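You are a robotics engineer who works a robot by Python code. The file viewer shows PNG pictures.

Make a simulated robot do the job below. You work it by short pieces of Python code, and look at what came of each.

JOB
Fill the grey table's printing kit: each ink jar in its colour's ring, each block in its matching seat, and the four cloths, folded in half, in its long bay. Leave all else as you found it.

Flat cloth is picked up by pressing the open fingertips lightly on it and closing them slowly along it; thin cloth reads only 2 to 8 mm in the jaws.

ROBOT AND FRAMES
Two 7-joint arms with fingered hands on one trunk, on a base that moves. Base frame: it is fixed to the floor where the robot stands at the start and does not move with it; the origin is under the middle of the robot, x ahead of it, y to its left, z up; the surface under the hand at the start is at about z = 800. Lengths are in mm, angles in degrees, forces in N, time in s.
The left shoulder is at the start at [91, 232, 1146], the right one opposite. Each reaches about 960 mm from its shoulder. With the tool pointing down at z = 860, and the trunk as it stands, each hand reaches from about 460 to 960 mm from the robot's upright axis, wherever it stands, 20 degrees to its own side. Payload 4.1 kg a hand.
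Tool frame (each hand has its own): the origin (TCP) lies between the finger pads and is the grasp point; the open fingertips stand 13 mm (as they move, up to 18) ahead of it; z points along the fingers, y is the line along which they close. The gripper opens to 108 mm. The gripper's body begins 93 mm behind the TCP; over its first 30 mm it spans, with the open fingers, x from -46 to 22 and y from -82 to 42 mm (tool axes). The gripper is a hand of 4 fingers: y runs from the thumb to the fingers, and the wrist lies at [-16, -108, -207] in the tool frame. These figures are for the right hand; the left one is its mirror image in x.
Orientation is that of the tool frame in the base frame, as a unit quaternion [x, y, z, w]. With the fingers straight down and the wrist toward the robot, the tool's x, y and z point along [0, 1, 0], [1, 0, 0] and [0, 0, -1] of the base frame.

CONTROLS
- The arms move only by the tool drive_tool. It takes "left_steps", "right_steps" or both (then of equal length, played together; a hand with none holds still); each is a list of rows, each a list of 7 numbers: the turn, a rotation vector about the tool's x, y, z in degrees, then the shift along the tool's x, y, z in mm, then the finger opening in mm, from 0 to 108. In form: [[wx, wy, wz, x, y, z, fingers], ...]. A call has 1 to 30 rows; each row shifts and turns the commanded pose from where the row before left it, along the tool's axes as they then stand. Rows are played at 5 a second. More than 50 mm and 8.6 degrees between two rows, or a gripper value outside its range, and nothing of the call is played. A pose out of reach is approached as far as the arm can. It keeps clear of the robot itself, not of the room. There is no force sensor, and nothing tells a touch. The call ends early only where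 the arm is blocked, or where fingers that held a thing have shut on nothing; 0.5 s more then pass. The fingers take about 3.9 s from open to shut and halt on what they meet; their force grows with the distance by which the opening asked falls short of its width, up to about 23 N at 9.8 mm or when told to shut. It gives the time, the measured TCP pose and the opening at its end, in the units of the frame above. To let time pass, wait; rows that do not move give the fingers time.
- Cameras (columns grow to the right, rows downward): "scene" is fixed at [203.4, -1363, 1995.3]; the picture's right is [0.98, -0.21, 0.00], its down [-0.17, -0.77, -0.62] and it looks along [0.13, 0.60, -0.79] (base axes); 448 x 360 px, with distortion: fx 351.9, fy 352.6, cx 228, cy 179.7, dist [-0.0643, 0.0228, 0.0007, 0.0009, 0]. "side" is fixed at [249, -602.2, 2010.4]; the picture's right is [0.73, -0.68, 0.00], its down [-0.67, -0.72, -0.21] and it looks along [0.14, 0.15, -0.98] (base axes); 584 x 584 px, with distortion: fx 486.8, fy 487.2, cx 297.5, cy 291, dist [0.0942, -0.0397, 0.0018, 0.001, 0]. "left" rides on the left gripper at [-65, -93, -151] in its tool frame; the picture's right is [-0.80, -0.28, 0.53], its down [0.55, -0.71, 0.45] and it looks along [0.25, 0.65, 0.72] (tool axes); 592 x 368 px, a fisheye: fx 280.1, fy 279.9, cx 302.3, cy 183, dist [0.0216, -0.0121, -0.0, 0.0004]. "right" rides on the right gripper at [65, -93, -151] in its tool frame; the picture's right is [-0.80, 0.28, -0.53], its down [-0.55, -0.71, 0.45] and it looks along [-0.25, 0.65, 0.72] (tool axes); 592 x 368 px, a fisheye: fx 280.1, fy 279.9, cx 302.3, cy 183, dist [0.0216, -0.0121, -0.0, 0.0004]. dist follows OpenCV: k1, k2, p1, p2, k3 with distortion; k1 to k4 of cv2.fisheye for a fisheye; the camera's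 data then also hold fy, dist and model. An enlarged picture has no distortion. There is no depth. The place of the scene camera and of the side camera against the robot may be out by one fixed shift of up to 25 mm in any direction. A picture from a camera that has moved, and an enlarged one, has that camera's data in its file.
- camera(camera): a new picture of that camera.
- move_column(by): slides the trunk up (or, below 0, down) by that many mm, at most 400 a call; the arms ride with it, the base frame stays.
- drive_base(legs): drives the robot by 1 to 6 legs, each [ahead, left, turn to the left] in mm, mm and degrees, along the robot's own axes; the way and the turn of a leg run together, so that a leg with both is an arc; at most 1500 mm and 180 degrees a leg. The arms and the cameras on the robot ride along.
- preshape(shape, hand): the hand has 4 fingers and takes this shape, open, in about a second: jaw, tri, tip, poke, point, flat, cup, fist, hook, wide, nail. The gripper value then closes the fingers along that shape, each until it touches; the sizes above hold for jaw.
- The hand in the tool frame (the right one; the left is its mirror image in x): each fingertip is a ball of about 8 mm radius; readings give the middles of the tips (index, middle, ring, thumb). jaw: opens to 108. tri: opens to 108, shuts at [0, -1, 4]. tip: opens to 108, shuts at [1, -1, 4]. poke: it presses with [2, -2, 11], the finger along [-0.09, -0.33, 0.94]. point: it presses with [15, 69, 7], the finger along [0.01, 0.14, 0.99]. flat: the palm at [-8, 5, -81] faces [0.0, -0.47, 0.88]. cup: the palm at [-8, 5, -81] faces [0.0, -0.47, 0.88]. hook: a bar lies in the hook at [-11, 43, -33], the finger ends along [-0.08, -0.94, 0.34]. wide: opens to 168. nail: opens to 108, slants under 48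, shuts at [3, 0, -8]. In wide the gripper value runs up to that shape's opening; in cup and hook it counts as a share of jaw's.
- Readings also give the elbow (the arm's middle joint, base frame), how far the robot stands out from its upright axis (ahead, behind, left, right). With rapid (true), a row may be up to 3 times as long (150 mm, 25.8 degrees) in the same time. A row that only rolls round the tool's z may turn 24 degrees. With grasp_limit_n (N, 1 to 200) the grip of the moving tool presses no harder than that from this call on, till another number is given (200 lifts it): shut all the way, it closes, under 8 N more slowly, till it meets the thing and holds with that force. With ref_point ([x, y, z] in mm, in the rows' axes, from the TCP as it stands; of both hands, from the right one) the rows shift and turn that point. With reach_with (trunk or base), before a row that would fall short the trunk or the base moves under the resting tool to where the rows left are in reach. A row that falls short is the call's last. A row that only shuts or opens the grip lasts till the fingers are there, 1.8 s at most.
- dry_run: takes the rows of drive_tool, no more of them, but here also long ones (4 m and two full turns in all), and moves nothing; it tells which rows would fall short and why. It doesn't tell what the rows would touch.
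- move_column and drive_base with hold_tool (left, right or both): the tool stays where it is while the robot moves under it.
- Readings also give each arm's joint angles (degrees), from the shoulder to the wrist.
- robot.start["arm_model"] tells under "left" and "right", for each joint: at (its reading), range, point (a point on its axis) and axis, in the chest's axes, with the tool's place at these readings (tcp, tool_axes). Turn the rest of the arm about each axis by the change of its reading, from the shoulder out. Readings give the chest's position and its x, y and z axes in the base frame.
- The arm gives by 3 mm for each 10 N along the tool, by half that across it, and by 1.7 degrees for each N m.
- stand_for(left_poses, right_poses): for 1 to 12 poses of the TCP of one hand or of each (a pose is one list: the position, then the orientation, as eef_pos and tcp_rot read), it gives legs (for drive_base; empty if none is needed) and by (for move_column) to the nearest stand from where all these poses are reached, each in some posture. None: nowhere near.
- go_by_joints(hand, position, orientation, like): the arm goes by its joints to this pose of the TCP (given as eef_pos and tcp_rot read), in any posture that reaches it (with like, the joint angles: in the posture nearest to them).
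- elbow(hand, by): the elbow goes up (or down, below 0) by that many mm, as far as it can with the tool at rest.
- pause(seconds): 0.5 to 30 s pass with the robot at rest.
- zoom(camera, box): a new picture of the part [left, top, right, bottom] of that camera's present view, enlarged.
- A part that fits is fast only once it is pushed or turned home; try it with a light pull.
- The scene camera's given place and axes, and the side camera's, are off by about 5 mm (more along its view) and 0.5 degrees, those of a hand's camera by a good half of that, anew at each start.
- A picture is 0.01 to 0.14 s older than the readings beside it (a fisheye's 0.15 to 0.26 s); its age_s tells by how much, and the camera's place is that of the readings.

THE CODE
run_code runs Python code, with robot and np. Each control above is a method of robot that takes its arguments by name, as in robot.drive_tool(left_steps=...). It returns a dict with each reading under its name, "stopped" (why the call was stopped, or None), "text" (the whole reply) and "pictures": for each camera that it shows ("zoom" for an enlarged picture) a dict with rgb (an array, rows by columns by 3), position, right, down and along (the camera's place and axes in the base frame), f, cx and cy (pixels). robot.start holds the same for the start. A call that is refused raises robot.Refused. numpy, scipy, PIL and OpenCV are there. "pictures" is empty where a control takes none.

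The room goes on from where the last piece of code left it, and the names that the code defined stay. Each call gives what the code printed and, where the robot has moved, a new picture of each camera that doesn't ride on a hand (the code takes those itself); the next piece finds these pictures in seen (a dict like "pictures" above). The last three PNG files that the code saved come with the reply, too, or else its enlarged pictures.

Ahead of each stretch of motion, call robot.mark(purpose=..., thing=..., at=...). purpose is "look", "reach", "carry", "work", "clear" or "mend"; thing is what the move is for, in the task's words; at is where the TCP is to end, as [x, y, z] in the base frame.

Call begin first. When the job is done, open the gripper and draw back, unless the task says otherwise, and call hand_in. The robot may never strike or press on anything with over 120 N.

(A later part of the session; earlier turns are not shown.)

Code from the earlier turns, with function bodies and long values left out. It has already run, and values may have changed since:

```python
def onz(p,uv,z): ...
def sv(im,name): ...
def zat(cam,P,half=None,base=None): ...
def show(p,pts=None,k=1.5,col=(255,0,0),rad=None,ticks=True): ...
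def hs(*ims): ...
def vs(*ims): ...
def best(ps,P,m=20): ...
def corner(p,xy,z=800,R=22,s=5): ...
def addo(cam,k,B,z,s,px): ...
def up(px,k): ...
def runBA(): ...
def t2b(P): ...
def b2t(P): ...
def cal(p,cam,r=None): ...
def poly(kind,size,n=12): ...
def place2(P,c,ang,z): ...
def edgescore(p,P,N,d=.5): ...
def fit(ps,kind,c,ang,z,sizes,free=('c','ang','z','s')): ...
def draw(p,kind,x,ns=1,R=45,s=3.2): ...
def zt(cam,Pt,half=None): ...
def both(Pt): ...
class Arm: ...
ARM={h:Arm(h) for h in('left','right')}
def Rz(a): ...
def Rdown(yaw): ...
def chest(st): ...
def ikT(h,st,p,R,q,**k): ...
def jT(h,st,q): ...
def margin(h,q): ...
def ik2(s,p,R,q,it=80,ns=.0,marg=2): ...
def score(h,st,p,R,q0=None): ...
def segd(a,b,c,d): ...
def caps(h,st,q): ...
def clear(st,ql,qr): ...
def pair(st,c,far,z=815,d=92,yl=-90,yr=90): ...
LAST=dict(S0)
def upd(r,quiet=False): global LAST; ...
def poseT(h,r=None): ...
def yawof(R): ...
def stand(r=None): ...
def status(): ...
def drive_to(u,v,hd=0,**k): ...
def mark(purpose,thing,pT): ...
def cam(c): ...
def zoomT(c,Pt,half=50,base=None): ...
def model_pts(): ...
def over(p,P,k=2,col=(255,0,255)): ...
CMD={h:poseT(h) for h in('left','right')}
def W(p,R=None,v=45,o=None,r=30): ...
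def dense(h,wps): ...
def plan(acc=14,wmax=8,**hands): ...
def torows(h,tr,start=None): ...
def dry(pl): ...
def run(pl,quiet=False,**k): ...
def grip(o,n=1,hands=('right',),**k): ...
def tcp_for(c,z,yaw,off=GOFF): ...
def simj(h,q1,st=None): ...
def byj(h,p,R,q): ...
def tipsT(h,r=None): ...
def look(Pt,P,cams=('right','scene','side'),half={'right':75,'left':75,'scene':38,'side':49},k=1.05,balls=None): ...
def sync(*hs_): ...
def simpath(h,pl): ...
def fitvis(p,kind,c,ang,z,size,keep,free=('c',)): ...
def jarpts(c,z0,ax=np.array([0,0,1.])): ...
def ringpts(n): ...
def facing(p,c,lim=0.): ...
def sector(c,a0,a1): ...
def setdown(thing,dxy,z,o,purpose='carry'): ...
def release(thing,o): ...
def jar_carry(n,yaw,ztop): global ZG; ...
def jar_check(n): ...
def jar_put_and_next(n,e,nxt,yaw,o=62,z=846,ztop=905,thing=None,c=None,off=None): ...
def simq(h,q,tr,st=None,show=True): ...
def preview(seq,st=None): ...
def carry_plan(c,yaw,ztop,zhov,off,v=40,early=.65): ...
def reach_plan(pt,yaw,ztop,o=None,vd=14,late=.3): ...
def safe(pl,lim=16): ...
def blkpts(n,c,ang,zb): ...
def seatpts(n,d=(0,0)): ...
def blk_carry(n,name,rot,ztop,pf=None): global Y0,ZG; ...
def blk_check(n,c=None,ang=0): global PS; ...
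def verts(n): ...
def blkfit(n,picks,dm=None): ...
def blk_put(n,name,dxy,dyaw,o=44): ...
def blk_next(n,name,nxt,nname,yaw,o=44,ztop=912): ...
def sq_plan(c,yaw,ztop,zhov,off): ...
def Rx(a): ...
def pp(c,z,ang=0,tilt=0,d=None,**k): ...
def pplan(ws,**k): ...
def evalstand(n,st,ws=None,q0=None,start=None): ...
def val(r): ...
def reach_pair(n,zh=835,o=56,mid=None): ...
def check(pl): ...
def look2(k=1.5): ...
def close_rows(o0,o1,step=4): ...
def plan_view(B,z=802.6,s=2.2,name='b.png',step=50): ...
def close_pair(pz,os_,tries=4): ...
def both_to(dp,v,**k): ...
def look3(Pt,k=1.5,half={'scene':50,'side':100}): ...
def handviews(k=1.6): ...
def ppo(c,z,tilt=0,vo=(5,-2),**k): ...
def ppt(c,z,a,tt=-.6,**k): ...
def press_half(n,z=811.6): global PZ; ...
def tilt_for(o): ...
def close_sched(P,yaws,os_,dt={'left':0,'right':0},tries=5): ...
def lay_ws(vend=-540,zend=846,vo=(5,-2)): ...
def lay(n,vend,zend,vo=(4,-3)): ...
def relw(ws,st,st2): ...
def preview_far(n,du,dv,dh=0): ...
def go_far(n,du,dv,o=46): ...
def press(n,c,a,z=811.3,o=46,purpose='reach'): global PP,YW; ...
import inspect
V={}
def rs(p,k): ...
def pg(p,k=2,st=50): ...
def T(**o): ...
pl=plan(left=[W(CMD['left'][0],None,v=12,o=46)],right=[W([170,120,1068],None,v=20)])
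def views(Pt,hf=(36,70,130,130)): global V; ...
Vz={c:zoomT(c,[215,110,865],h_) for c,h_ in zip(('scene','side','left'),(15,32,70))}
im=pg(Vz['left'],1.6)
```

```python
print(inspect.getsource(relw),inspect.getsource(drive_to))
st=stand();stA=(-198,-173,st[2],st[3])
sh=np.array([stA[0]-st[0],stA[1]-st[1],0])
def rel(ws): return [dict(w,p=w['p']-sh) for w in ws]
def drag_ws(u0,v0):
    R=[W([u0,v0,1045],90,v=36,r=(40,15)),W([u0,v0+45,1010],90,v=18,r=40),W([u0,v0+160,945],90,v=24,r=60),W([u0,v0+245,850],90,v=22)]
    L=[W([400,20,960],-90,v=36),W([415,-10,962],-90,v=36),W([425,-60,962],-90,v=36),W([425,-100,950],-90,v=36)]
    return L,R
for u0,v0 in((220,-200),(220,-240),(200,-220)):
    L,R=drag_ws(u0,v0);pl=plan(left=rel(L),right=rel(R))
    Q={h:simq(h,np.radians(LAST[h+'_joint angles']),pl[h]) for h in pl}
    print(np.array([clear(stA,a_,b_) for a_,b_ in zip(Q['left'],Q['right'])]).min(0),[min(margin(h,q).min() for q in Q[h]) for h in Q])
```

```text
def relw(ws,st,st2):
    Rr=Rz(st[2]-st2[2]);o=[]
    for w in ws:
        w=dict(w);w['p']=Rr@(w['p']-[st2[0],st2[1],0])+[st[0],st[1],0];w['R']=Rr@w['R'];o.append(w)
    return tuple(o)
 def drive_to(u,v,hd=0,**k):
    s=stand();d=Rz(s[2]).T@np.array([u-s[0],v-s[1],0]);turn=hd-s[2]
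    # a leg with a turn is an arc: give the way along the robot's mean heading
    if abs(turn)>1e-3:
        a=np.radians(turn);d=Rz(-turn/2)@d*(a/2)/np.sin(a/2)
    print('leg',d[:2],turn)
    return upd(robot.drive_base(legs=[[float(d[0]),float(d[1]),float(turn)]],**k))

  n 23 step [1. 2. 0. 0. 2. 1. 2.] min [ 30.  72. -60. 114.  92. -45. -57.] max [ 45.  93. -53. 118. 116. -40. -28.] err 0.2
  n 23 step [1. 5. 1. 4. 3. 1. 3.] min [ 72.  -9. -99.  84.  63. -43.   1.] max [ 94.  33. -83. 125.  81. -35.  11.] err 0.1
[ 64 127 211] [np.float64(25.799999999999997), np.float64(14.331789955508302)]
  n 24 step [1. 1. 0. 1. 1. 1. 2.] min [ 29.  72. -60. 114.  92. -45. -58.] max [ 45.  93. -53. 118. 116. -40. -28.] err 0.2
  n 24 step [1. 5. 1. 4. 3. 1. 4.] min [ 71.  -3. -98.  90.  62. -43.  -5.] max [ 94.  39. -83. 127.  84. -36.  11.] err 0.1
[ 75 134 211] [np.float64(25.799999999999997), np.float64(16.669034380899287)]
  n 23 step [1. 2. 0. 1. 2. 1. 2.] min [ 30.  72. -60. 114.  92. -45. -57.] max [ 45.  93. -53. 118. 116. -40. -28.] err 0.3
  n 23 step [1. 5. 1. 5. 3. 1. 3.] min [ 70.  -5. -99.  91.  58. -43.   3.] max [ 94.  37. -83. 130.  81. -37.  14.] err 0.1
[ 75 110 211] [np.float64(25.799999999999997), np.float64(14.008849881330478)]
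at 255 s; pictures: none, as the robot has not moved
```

```python
mark('mend','pink cloth',[220,25,850])
drive_to(-198,-173,stand()[2]);sync()
L,R=drag_ws(220,-220);pl=plan(left=L,right=R);Q=check(pl)
assert all(min(margin(h,q).min() for q in Q[h])>2.5 for h in Q)
r=run(pl)
plan_view((100,420,-300,100),z=804,s=2.3,name='a.png');sv(handviews(),'b.png')
```

```text
leg [ 98.3 -76. ] 0.0
t 256.8 stand [-199.1 -172.1  -18.9 1309.6]
  left [369.   71.9 950.1] yaw -90.6 z [-0.1  0.3] open 44.6 q [ 30.  93. -53. 118. 115. -40. -57.] elb [ 147.  360. 1332.]
  right [ 239.7   15.5 1068. ] yaw 89.9 z [ 0.1 -0.1] open 0.8 q [ 94.   5. -83. 103.  81. -43.  11.] elb [ 196. -430. 1331.]
  n 23 step [1. 2. 0. 1. 2. 1. 2.] min [ 30.  71. -60. 113.  92. -45. -57.] max [ 45.  93. -53. 118. 115. -40. -28.] err 0.3
  n 23 step [1. 5. 1. 5. 3. 1. 3.] min [ 71.  -5. -98.  87.  62. -43.  -2.] max [ 94.  36. -83. 126.  83. -35.  11.] err 0.1
  clear arm/torso/wall [ 72 131 209]
   every row is in reach
  left err [0.1 0.6 0.2] [-0.3 -0.1 -0.1]
  right err [ 0.4 -0.   0.1] [-0.1 -0.1 -0.1]
t 263.1 stand [-199.2 -171.9  -18.9 1310. ]
  left [425.1 -99.4 950.2] yaw -90.1 z [ 0.1 -0.3] open 44.6 q [ 45.  71. -60. 114.  92. -45. -28.] elb [ 241.  277. 1249.]
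  right [220.4  25.  850.1] yaw 89.9 z [ 0.1 -0.1] open 0.8 q [ 71.  -5. -98.  88.  61. -36.   7.] elb [ 158. -404. 1162.]
at 263 s; pictures: scene, side, a.png, b.png
```

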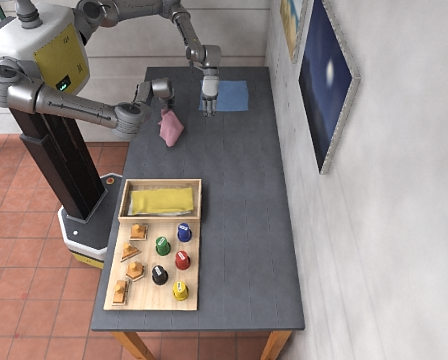

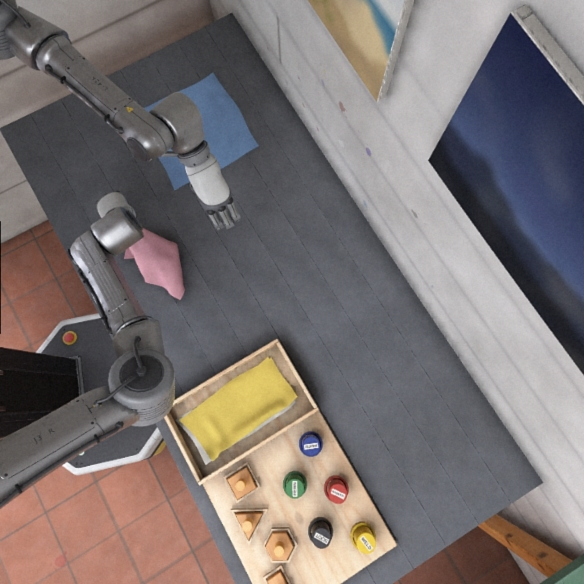

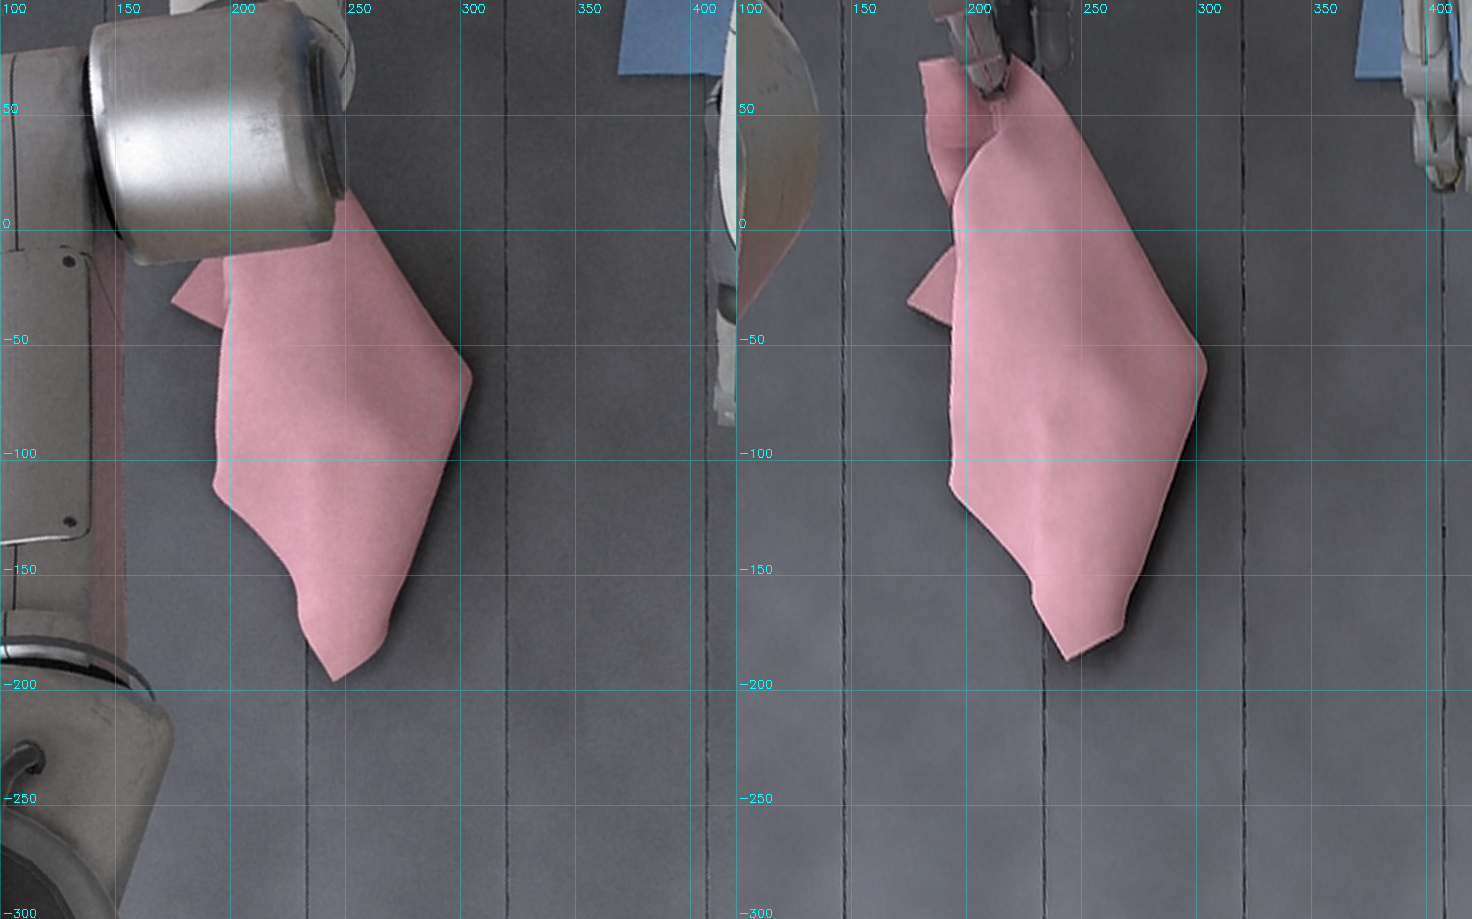

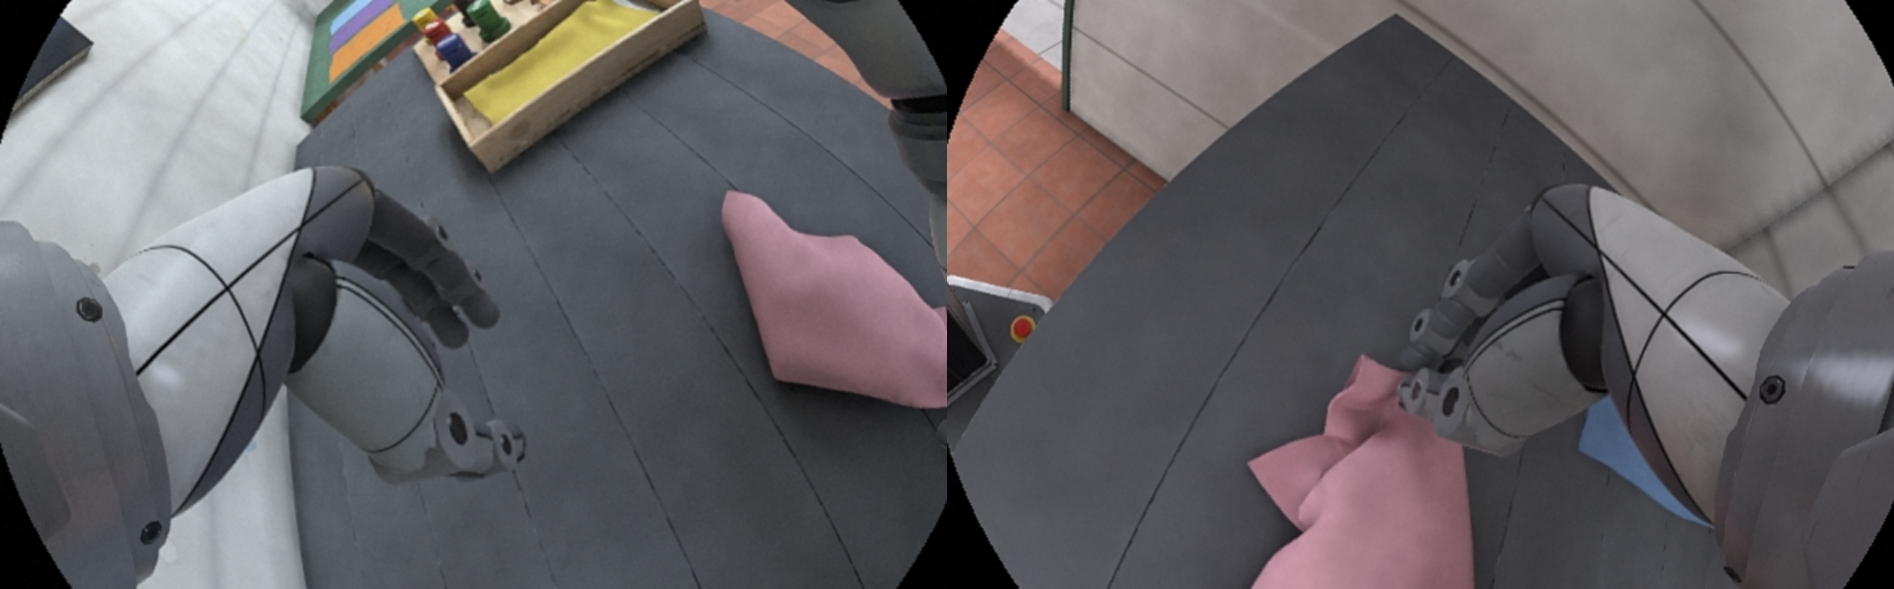

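```python
V={'scene':zoomT('scene',[195,-5,820],16),'side':zoomT('side',[195,-20,815],28),'right':zoomT('right',[195,-10,815],65)}
V2={'scene':zoomT('scene',[245,-165,812],16),'side':zoomT('side',[245,-165,812],28),'left':zoomT('left',[250,-165,812],50)}
sv(hs(pg(V['scene'],1.35),pg(V['side'],1.1),pg(V['right'],1.1)),'a.png');sv(hs(pg(V2['scene'],1.35),pg(V2['side'],1.1),pg(V2['left'],1.1)),'b.png')
```

```text
at 263 s; pictures: a.png, b.png
```

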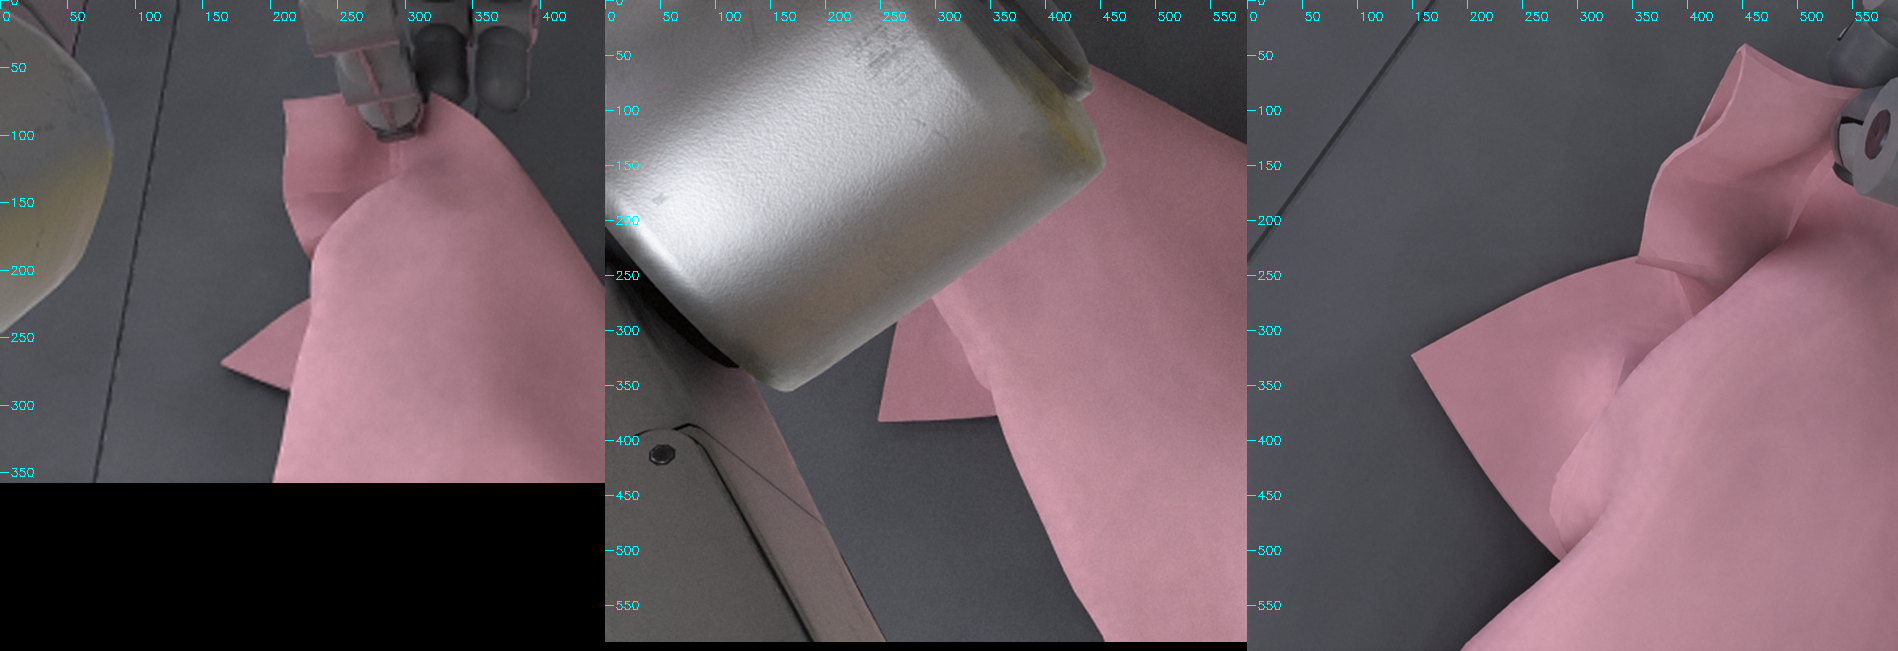

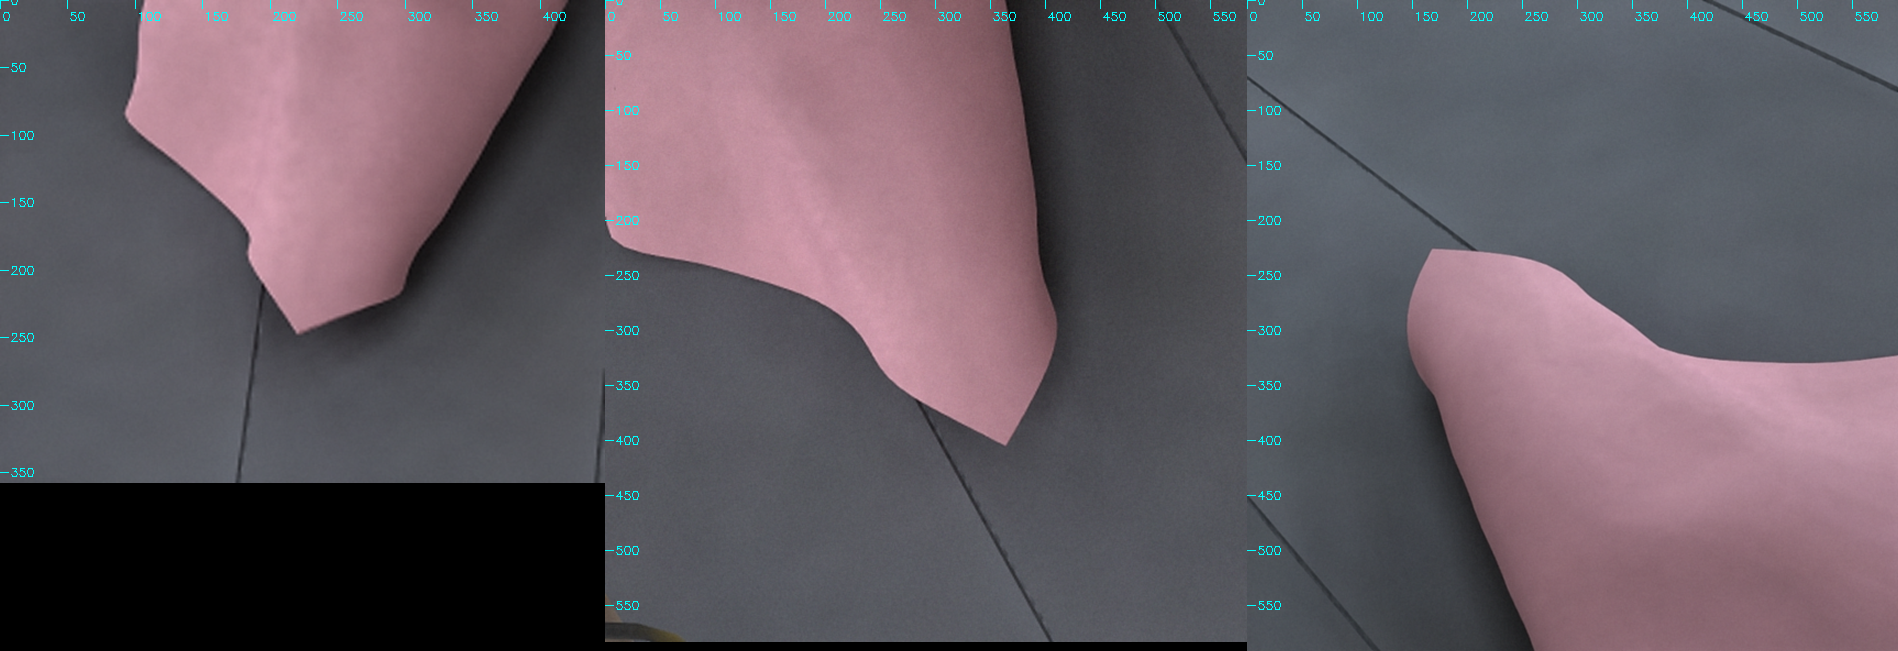

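```python
def avgz(c,Pt,h_,n=6):
    b=cam(c);ps=[zoomT(c,Pt,h_,base=b) for i in range(n)];p=dict(ps[0]);p['rgb']=np.mean([np.asarray(q['rgb'],float) for q in ps],0);return p
def enh(p,k=1.6,lo=110,g=2.6):
    q=dict(p);x=np.asarray(p['rgb'],float)[...,0];x=np.clip((x-lo)*g,0,255);q['rgb']=np.repeat(x[...,None],3,2);return pg(q,k)
p=avgz('right',[195,-12,810],38);p2=avgz('scene',[195,-5,820],12)
sv(hs(enh(p,1.7,120,3),enh(p2,2,120,2.5)),'a.png')
print(T(scene=(164,268),side=(249,382),right=(150,323)))
V_=V;V=V2;print(T(scene=(220,247),side=(364,404),left=(168,226)));V=V_
```

```text
(array([174. , -30.9, 803.2]), array([0.6, 0.3, 0.8]))
(array([ 246.5, -201. ,  818.9]), array([0.6, 0.5, 0.7]))
at 263 s; pictures: a.png
```

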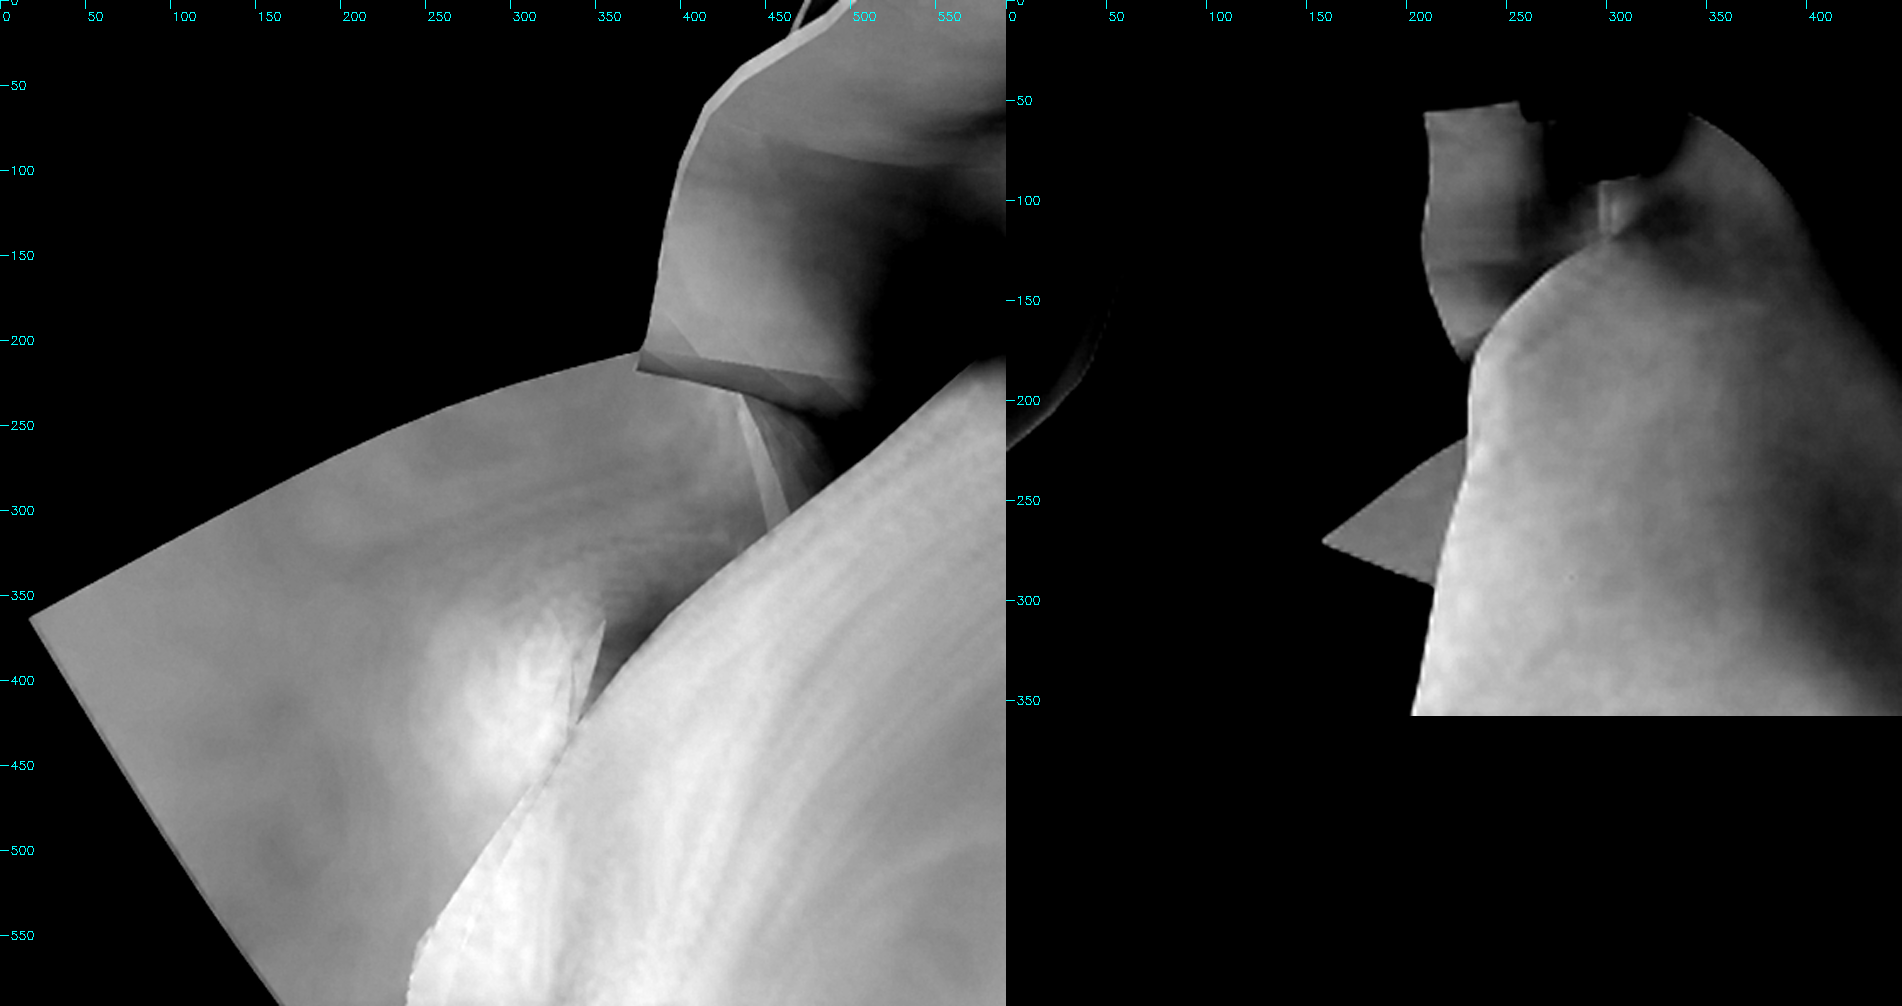

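```python
c1=np.array([246.5,-201,819]);g=np.array([248,-177,815.5])
st=stand()
def endq(h,ws,st=st):
    pl=plan(**{h:ws});Q=simq(h,np.radians(LAST[h+'_joint angles']),pl[h],show=False);x,R,_,_=ARM[h].fk(Q[-1]);c,Rc=chest(st)
    return Q[-1],np.linalg.norm(c+Rc@x-pl[h][-1][0]),min(margin(h,q).min() for q in Q)
RQ={}
for p,y in(((220,25),90),((220,25),45),((220,25),20),((160,10),90),((160,10),60),((160,10),30),((120,-10),90),((120,-10),60),((120,-10),30),((90,-40),70)):
    q,e,m=endq('right',[W([*p,850],y)]);RQ[p,y]=q;print('R',p,y,np.degrees(q).round(),round(e,1),round(m,1))
LQ={}
for y in(-90,-120,-135,-150,-170):
    q,e,m=endq('left',[W(g+[0,0,60],y),W(g,y)]);LQ[y]=q;print('L',y,np.degrees(q).round(),round(e,1),round(m,1),[clear(st,q,qr)[0] for qr in RQ.values()])
print([clear(st,q,qr)[1] for qr in RQ.values()])
```

```text
R (220, 25) 90 [ 71.  -5. -98.  87.  63. -36.   6.] 0.0 17.7
R (220, 25) 45 [ 50.  -7. -93.  91.  18. -64.  55.] 0.0 15.5
R (220, 25) 20 [ 43. -13. -92.  87.   6. -80.  73.] 0.0 9.8
R (160, 10) 90 [  66.   -2. -100.   99.   49.  -41.   17.] 0.2 18.2
R (160, 10) 60 [ 51.  -2. -97. 102.  21. -61.  47.] 0.1 18.1
R (160, 10) 30 [ 41.  -8. -96.  99.   4. -81.  69.] 0.1 15.2
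R (120, -10) 90 [  62.    2. -101.  107.   41.  -45.   21.] 0.1 18.2
R (120, -10) 60 [ 48.   1. -99. 109.  16. -65.  49.] 0.2 18.2
R (120, -10) 30 [ 37.  -5. -99. 106.   1. -85.  70.] 0.1 18.2
R (90, -40) 70 [  50.    6. -102.  115.   19.  -61.   42.] 0.2 18.2
L -90 [ 26.  56. -69. 124.  41. -42.   3.] 0.1 12.8 [-80, -26, -12, -39, -10, 10, -12, 9, 20, 21]
L -120 [ 38.  55. -73. 119.  75. -46. -40.] 0.1 18.5 [-40, -5, 8, -1, 22, 32, 35, 51, 58, 72]
L -135 [ 42.  53. -73. 115.  87. -53. -58.] 0.1 22.6 [-21, 15, 24, 23, 49, 57, 61, 79, 87, 101]
L -150 [ 45.  50. -73. 111.  93. -63. -72.] 0.1 26.2 [-9, 42, 49, 49, 79, 86, 86, 109, 116, 117]
L -170 [ 48.  45. -74. 107.  97. -74. -88.] 0.1 30.2 [-6, 56, 72, 55, 97, 111, 87, 116, 128, 116]
[149, 97, 61, 97, 64, 24, 68, 27, -12, 27]
at 263 s; pictures: none, as the robot has not moved
```

```python
pl=plan(left=[W([330,-160,915],-125,v=32,o=60,r=50),W([250,-180,862],-152,v=22)],right=[W([190,19,850],76,v=12),W([175,14,850],66,v=12)])
Q=check(pl);assert all(min(margin(h,q).min() for q in Q[h])>2.5 for h in Q)
mark('mend','pink cloth',[248,-181,815.5])
r=run(pl)
V={'scene':zoomT('scene',[245,-165,812],18),'side':zoomT('side',[245,-165,812],32),'left':zoomT('left',[250,-175,812],65)}
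sv(hs(pg(V['scene'],1.35),pg(V['side'],1.1),pg(V['left'],1.1)),'b.png');sv(handviews(),'a.png')
```

```text
n 30 step [0. 1. 1. 1. 1. 1. 2.] min [ 45.  52. -71. 113.  92. -66. -71.] max [ 48.  71. -60. 116.  99. -45. -28.] err 0.2
  n 30 step [1. 0. 0. 1. 2. 1. 2.] min [ 54.  -5. -98.  88.  27. -55.   7.] max [ 71.  -2. -96.  99.  61. -36.  40.] err 0.1
  clear arm/torso/wall [ 63  89 264]
   every row is in reach
  left err [-0.3 -0.8  0.3] [0.  0.1 0.4]
  right err [-0.6 -0.6  0.1] [ 0.1 -0.  -0.2]
t 269.7 stand [-199.2 -171.9  -18.9 1309.6]
  left [ 249.7 -180.8  862.3] yaw -151.6 z [-0.1  0. ] open 58.3 q [ 48.  52. -71. 116.  97. -65. -70.] elb [ 279.  178. 1170.]
  right [174.4  13.4 850.1] yaw 65.8 z [0.  0.1] open 0.8 q [ 55.  -2. -96. 100.  27. -56.  41.] elb [ 107. -431. 1078.]
at 270 s; pictures: scene, side, b.png, a.png
```

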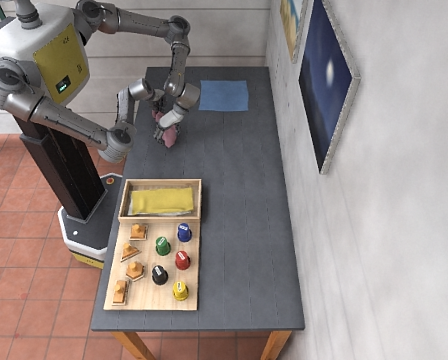

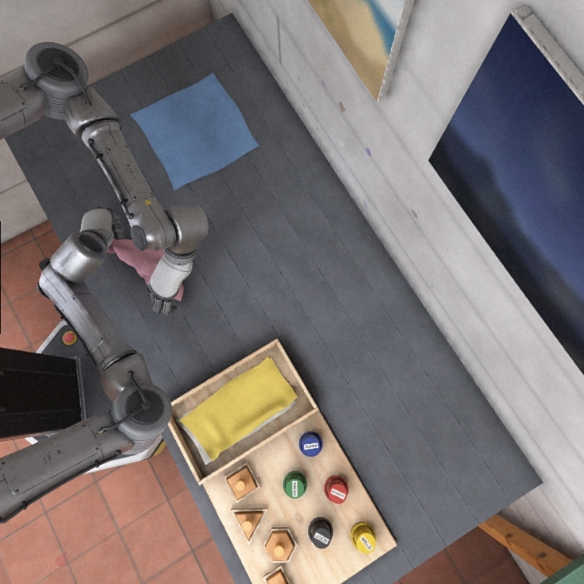

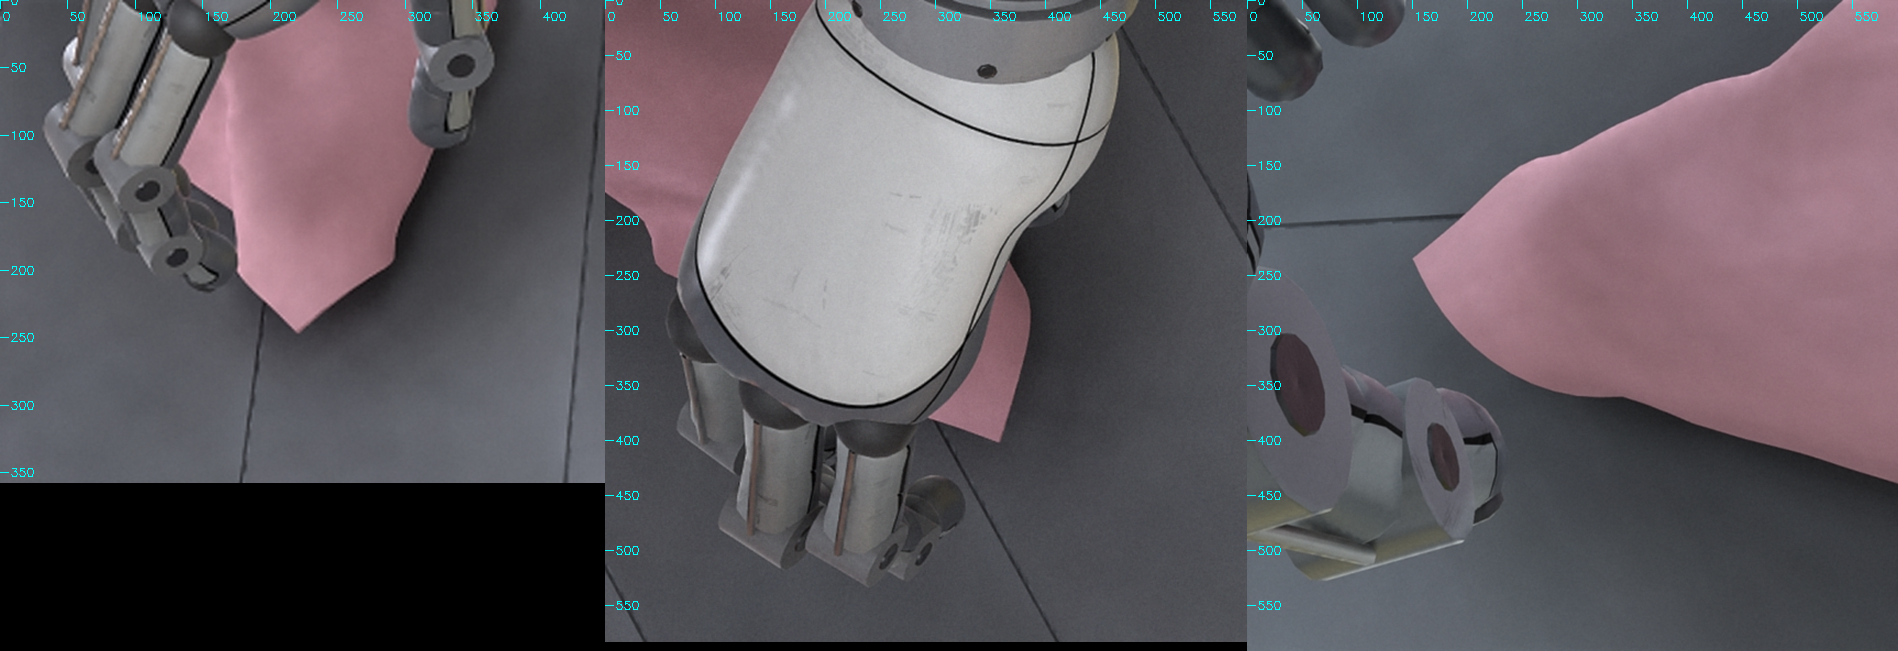

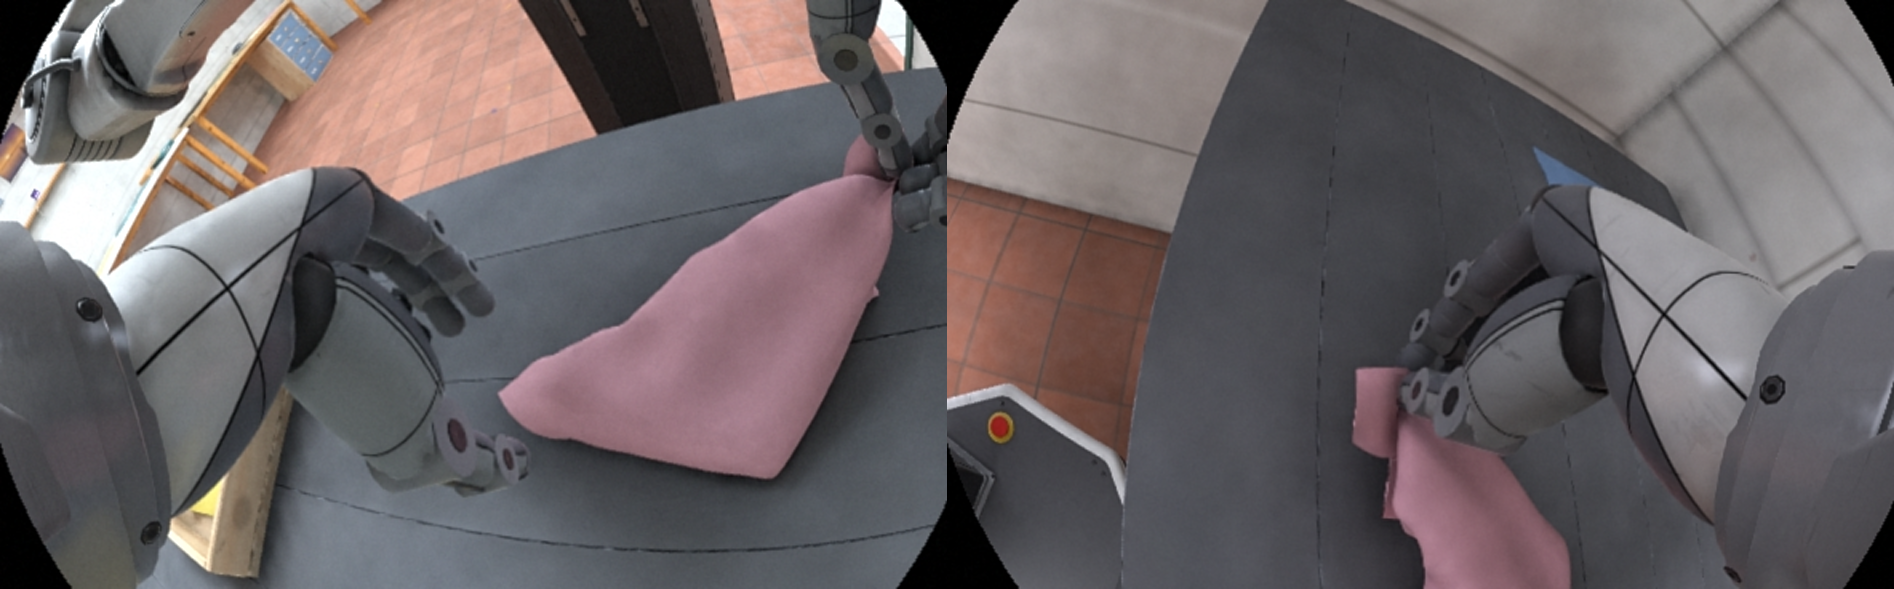

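```python
print(T(scene=(220,246),side=(360,401),left=(151,235)))
print('L side',T(scene=(176,200),left=(262,143)))
print('R side',T(scene=(292,192),side=(387,285),left=(290,357)))
for z in(805,815,825):
    print(z,onz(V['scene'],np.array([[176,200],[292,192],[293,165]],float),z)[:,:2].round(),onz(V['left'],np.array([[262,143],[290,357],[335,360]],float),z)[:,:2].round())
print(tipsT('left'))
```

```text
(array([ 245.4, -202.9,  814.6]), array([0.9, 0.7, 1.6]))
L side (array([ 226.3, -179.1,  814.1]), array([1.3, 1.3]))
R side (array([ 267.6, -173.7,  809.4]), array([2.7, 2.9, 1.7]))
805 [[ 226. -171.]
 [ 269. -167.]
 [ 268. -153.]] [[ 221. -184.]
 [ 266. -174.]
 [ 266. -165.]]
815 [[ 228. -181.]
 [ 270. -176.]
 [ 270. -163.]] [[ 225. -179.]
 [ 267. -170.]
 [ 268. -161.]]
825 [[ 230. -190.]
 [ 272. -186.]
 [ 272. -172.]] [[ 229. -174.]
 [ 269. -165.]
 [ 270. -157.]]
[[ 212.7 -192.5  856.8]
 [ 221.1 -207.4  858.3]
 [ 229.1 -222.5  862.3]
 [ 285.1 -165.8  859.1]]
at 270 s; pictures: none, as the robot has not moved
```

```python
pl=plan(left=[W([247,-180,828],-154,v=16,r=3),W([247,-180,815.3],-154,v=6)])
check(pl);r=run(pl,quiet=True)
print(poseT('left')[0],tipsT('left'))
r=close_sched({'left':CMD['left'][0]},{'left':-154},[50,44,38,32,26,20,14,8,0,0],dt={'left':.6})
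V={'scene':zoomT('scene',[245,-165,812],18),'side':zoomT('side',[245,-165,812],32),'left':zoomT('left',[250,-175,812],65)}
sv(hs(pg(V['scene'],1.8),pg(V['left'],1.4)),'b.png')
```

```text
n 5 step [1. 1. 1. 2. 1. 0. 2.] min [ 46.  48. -73. 110.  94. -65. -76.] max [ 48.  52. -71. 116.  97. -65. -70.] err 0.2
   every row is in reach
[ 247.  -180.8  815.8] [[ 209.5 -191.1  810.3]
 [ 217.4 -206.3  811.9]
 [ 224.7 -221.7  815.9]
 [ 282.9 -167.2  812.6]]
left err [ 0.2 -0.5  0. ] open 1.6 [[-12.0, 7.2, 4.4], [9.7, 2.5, 0.8], [28.2, 2.3, -0.2], [-2.1, -2.8, -0.3]]
at 274 s; pictures: scene, side, b.png
```

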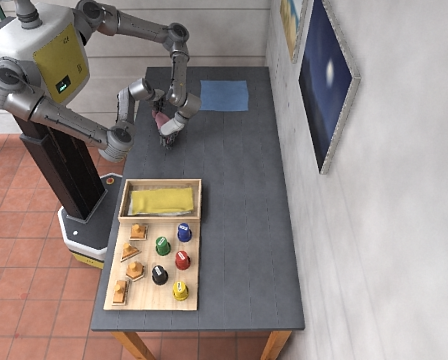

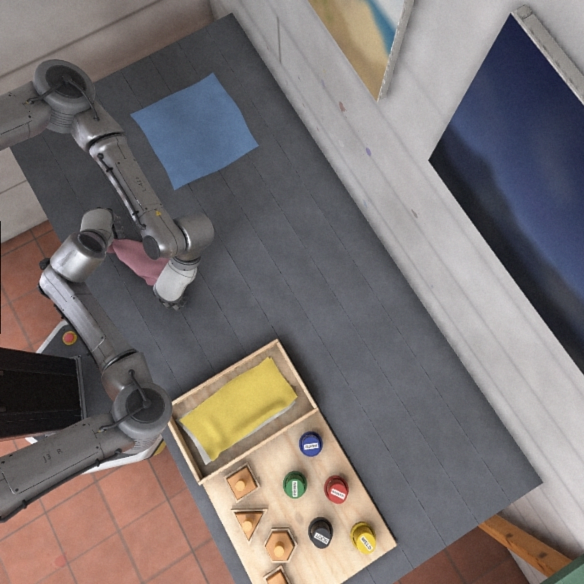

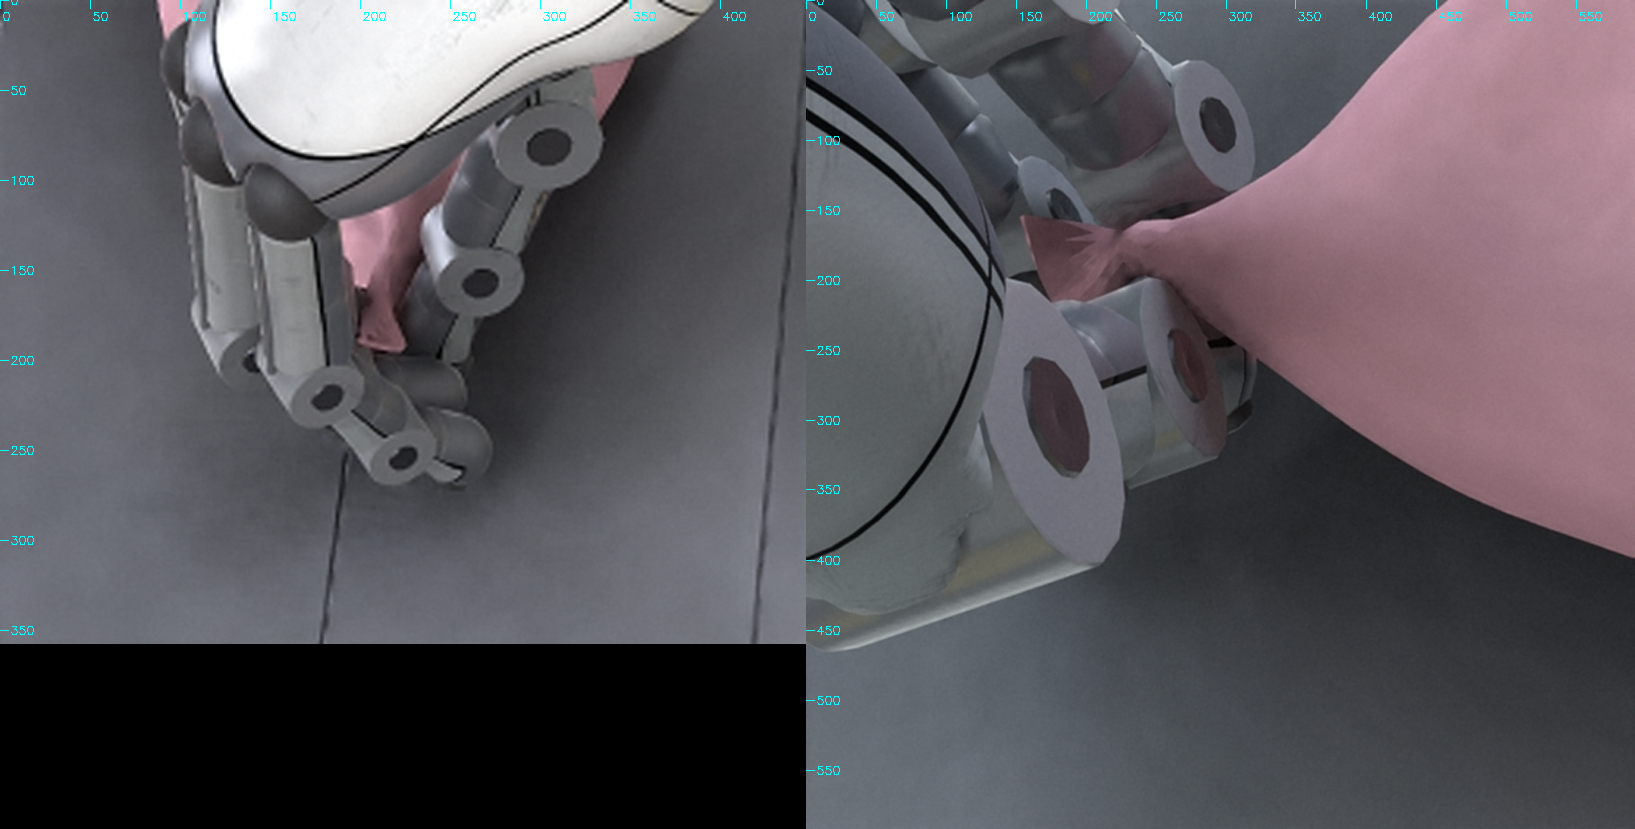

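```python
sync()
def line(c,z,a,d,yl,yr,dz=0,**k):
    e=Rz(a)[:,0]*d/2;c=np.r_[c,z];return W(c+e+[0,0,-dz],yl,**k),W(c-e+[0,0,dz],yr,**k)
ws=[line((215,-85),875,-66,203,-150,68,dz=5,v=16,r=25),line((245,-95),965,-35,202,-120,80,v=26,r=60),line((275,-100),1030,0,202,-90,90,v=26)]
pl=pplan(ws);Q=check(pl)
print([round(np.linalg.norm(a[0]-b[0])) for a,b in zip(pl['left'],pl['right'])])
assert all(min(margin(h,q).min() for q in Q[h])>2.5 for h in Q)
assert np.array([clear(stand(),a,b) for a,b in zip(Q['left'],Q['right'])]).min()>30
mark('mend','pink cloth',pl['left'][-1][0])
r=run(pl);print(r['left_fingertips'])
views([270,-100,930],hf=(46,95,140,140))
```

```text
n 18 step [1. 2. 2. 2. 1. 2. 5.] min [ 45.  48. -72. 110.  92. -65. -77.] max [ 49.  80. -56. 127. 100. -47. -18.] err 0.3
  n 18 step [2. 2. 1. 2. 3. 1. 2.] min [ 55.  -2. -96. 100.  27. -57.  16.] max [ 79.  20. -84. 126.  65. -50.  41.] err 0.2
  clear arm/torso/wall [ 68  53 266]
   every row is in reach
[208, 206, 204, 202, 199, 197, 195, 195, 195, 194, 194, 193, 193, 193, 194, 196, 200, 202]
  left err [ 0.2 -0.3  0. ] [-0.2 -0.1 -0.2]
  right err [0.9 0.5 0.5] [ 0.1 -0.1  0.1]
t 278.5 stand [-199.2 -171.9  -18.9 1309.3]
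  left [ 376.2 -100.3 1030. ] yaw -90.2 z [ 0.1 -0.2] open 0.0 q [ 48.  80. -56. 128.  92. -46. -18.] elb [ 223.  304. 1300.]
  right [ 174.9  -99.5 1030.5] yaw 90.1 z [0.1 0.1] open 0.8 q [ 78.  20. -83. 126.  65. -52.  16.] elb [ 165. -552. 1250.]
[[-9.9, 8.3, 5.8], [11.0, -2.9, 1.5], [28.9, 0.1, -0.4], [-2.5, -0.3, -0.5]]
at 279 s; pictures: scene, side, a.png, b.png
```

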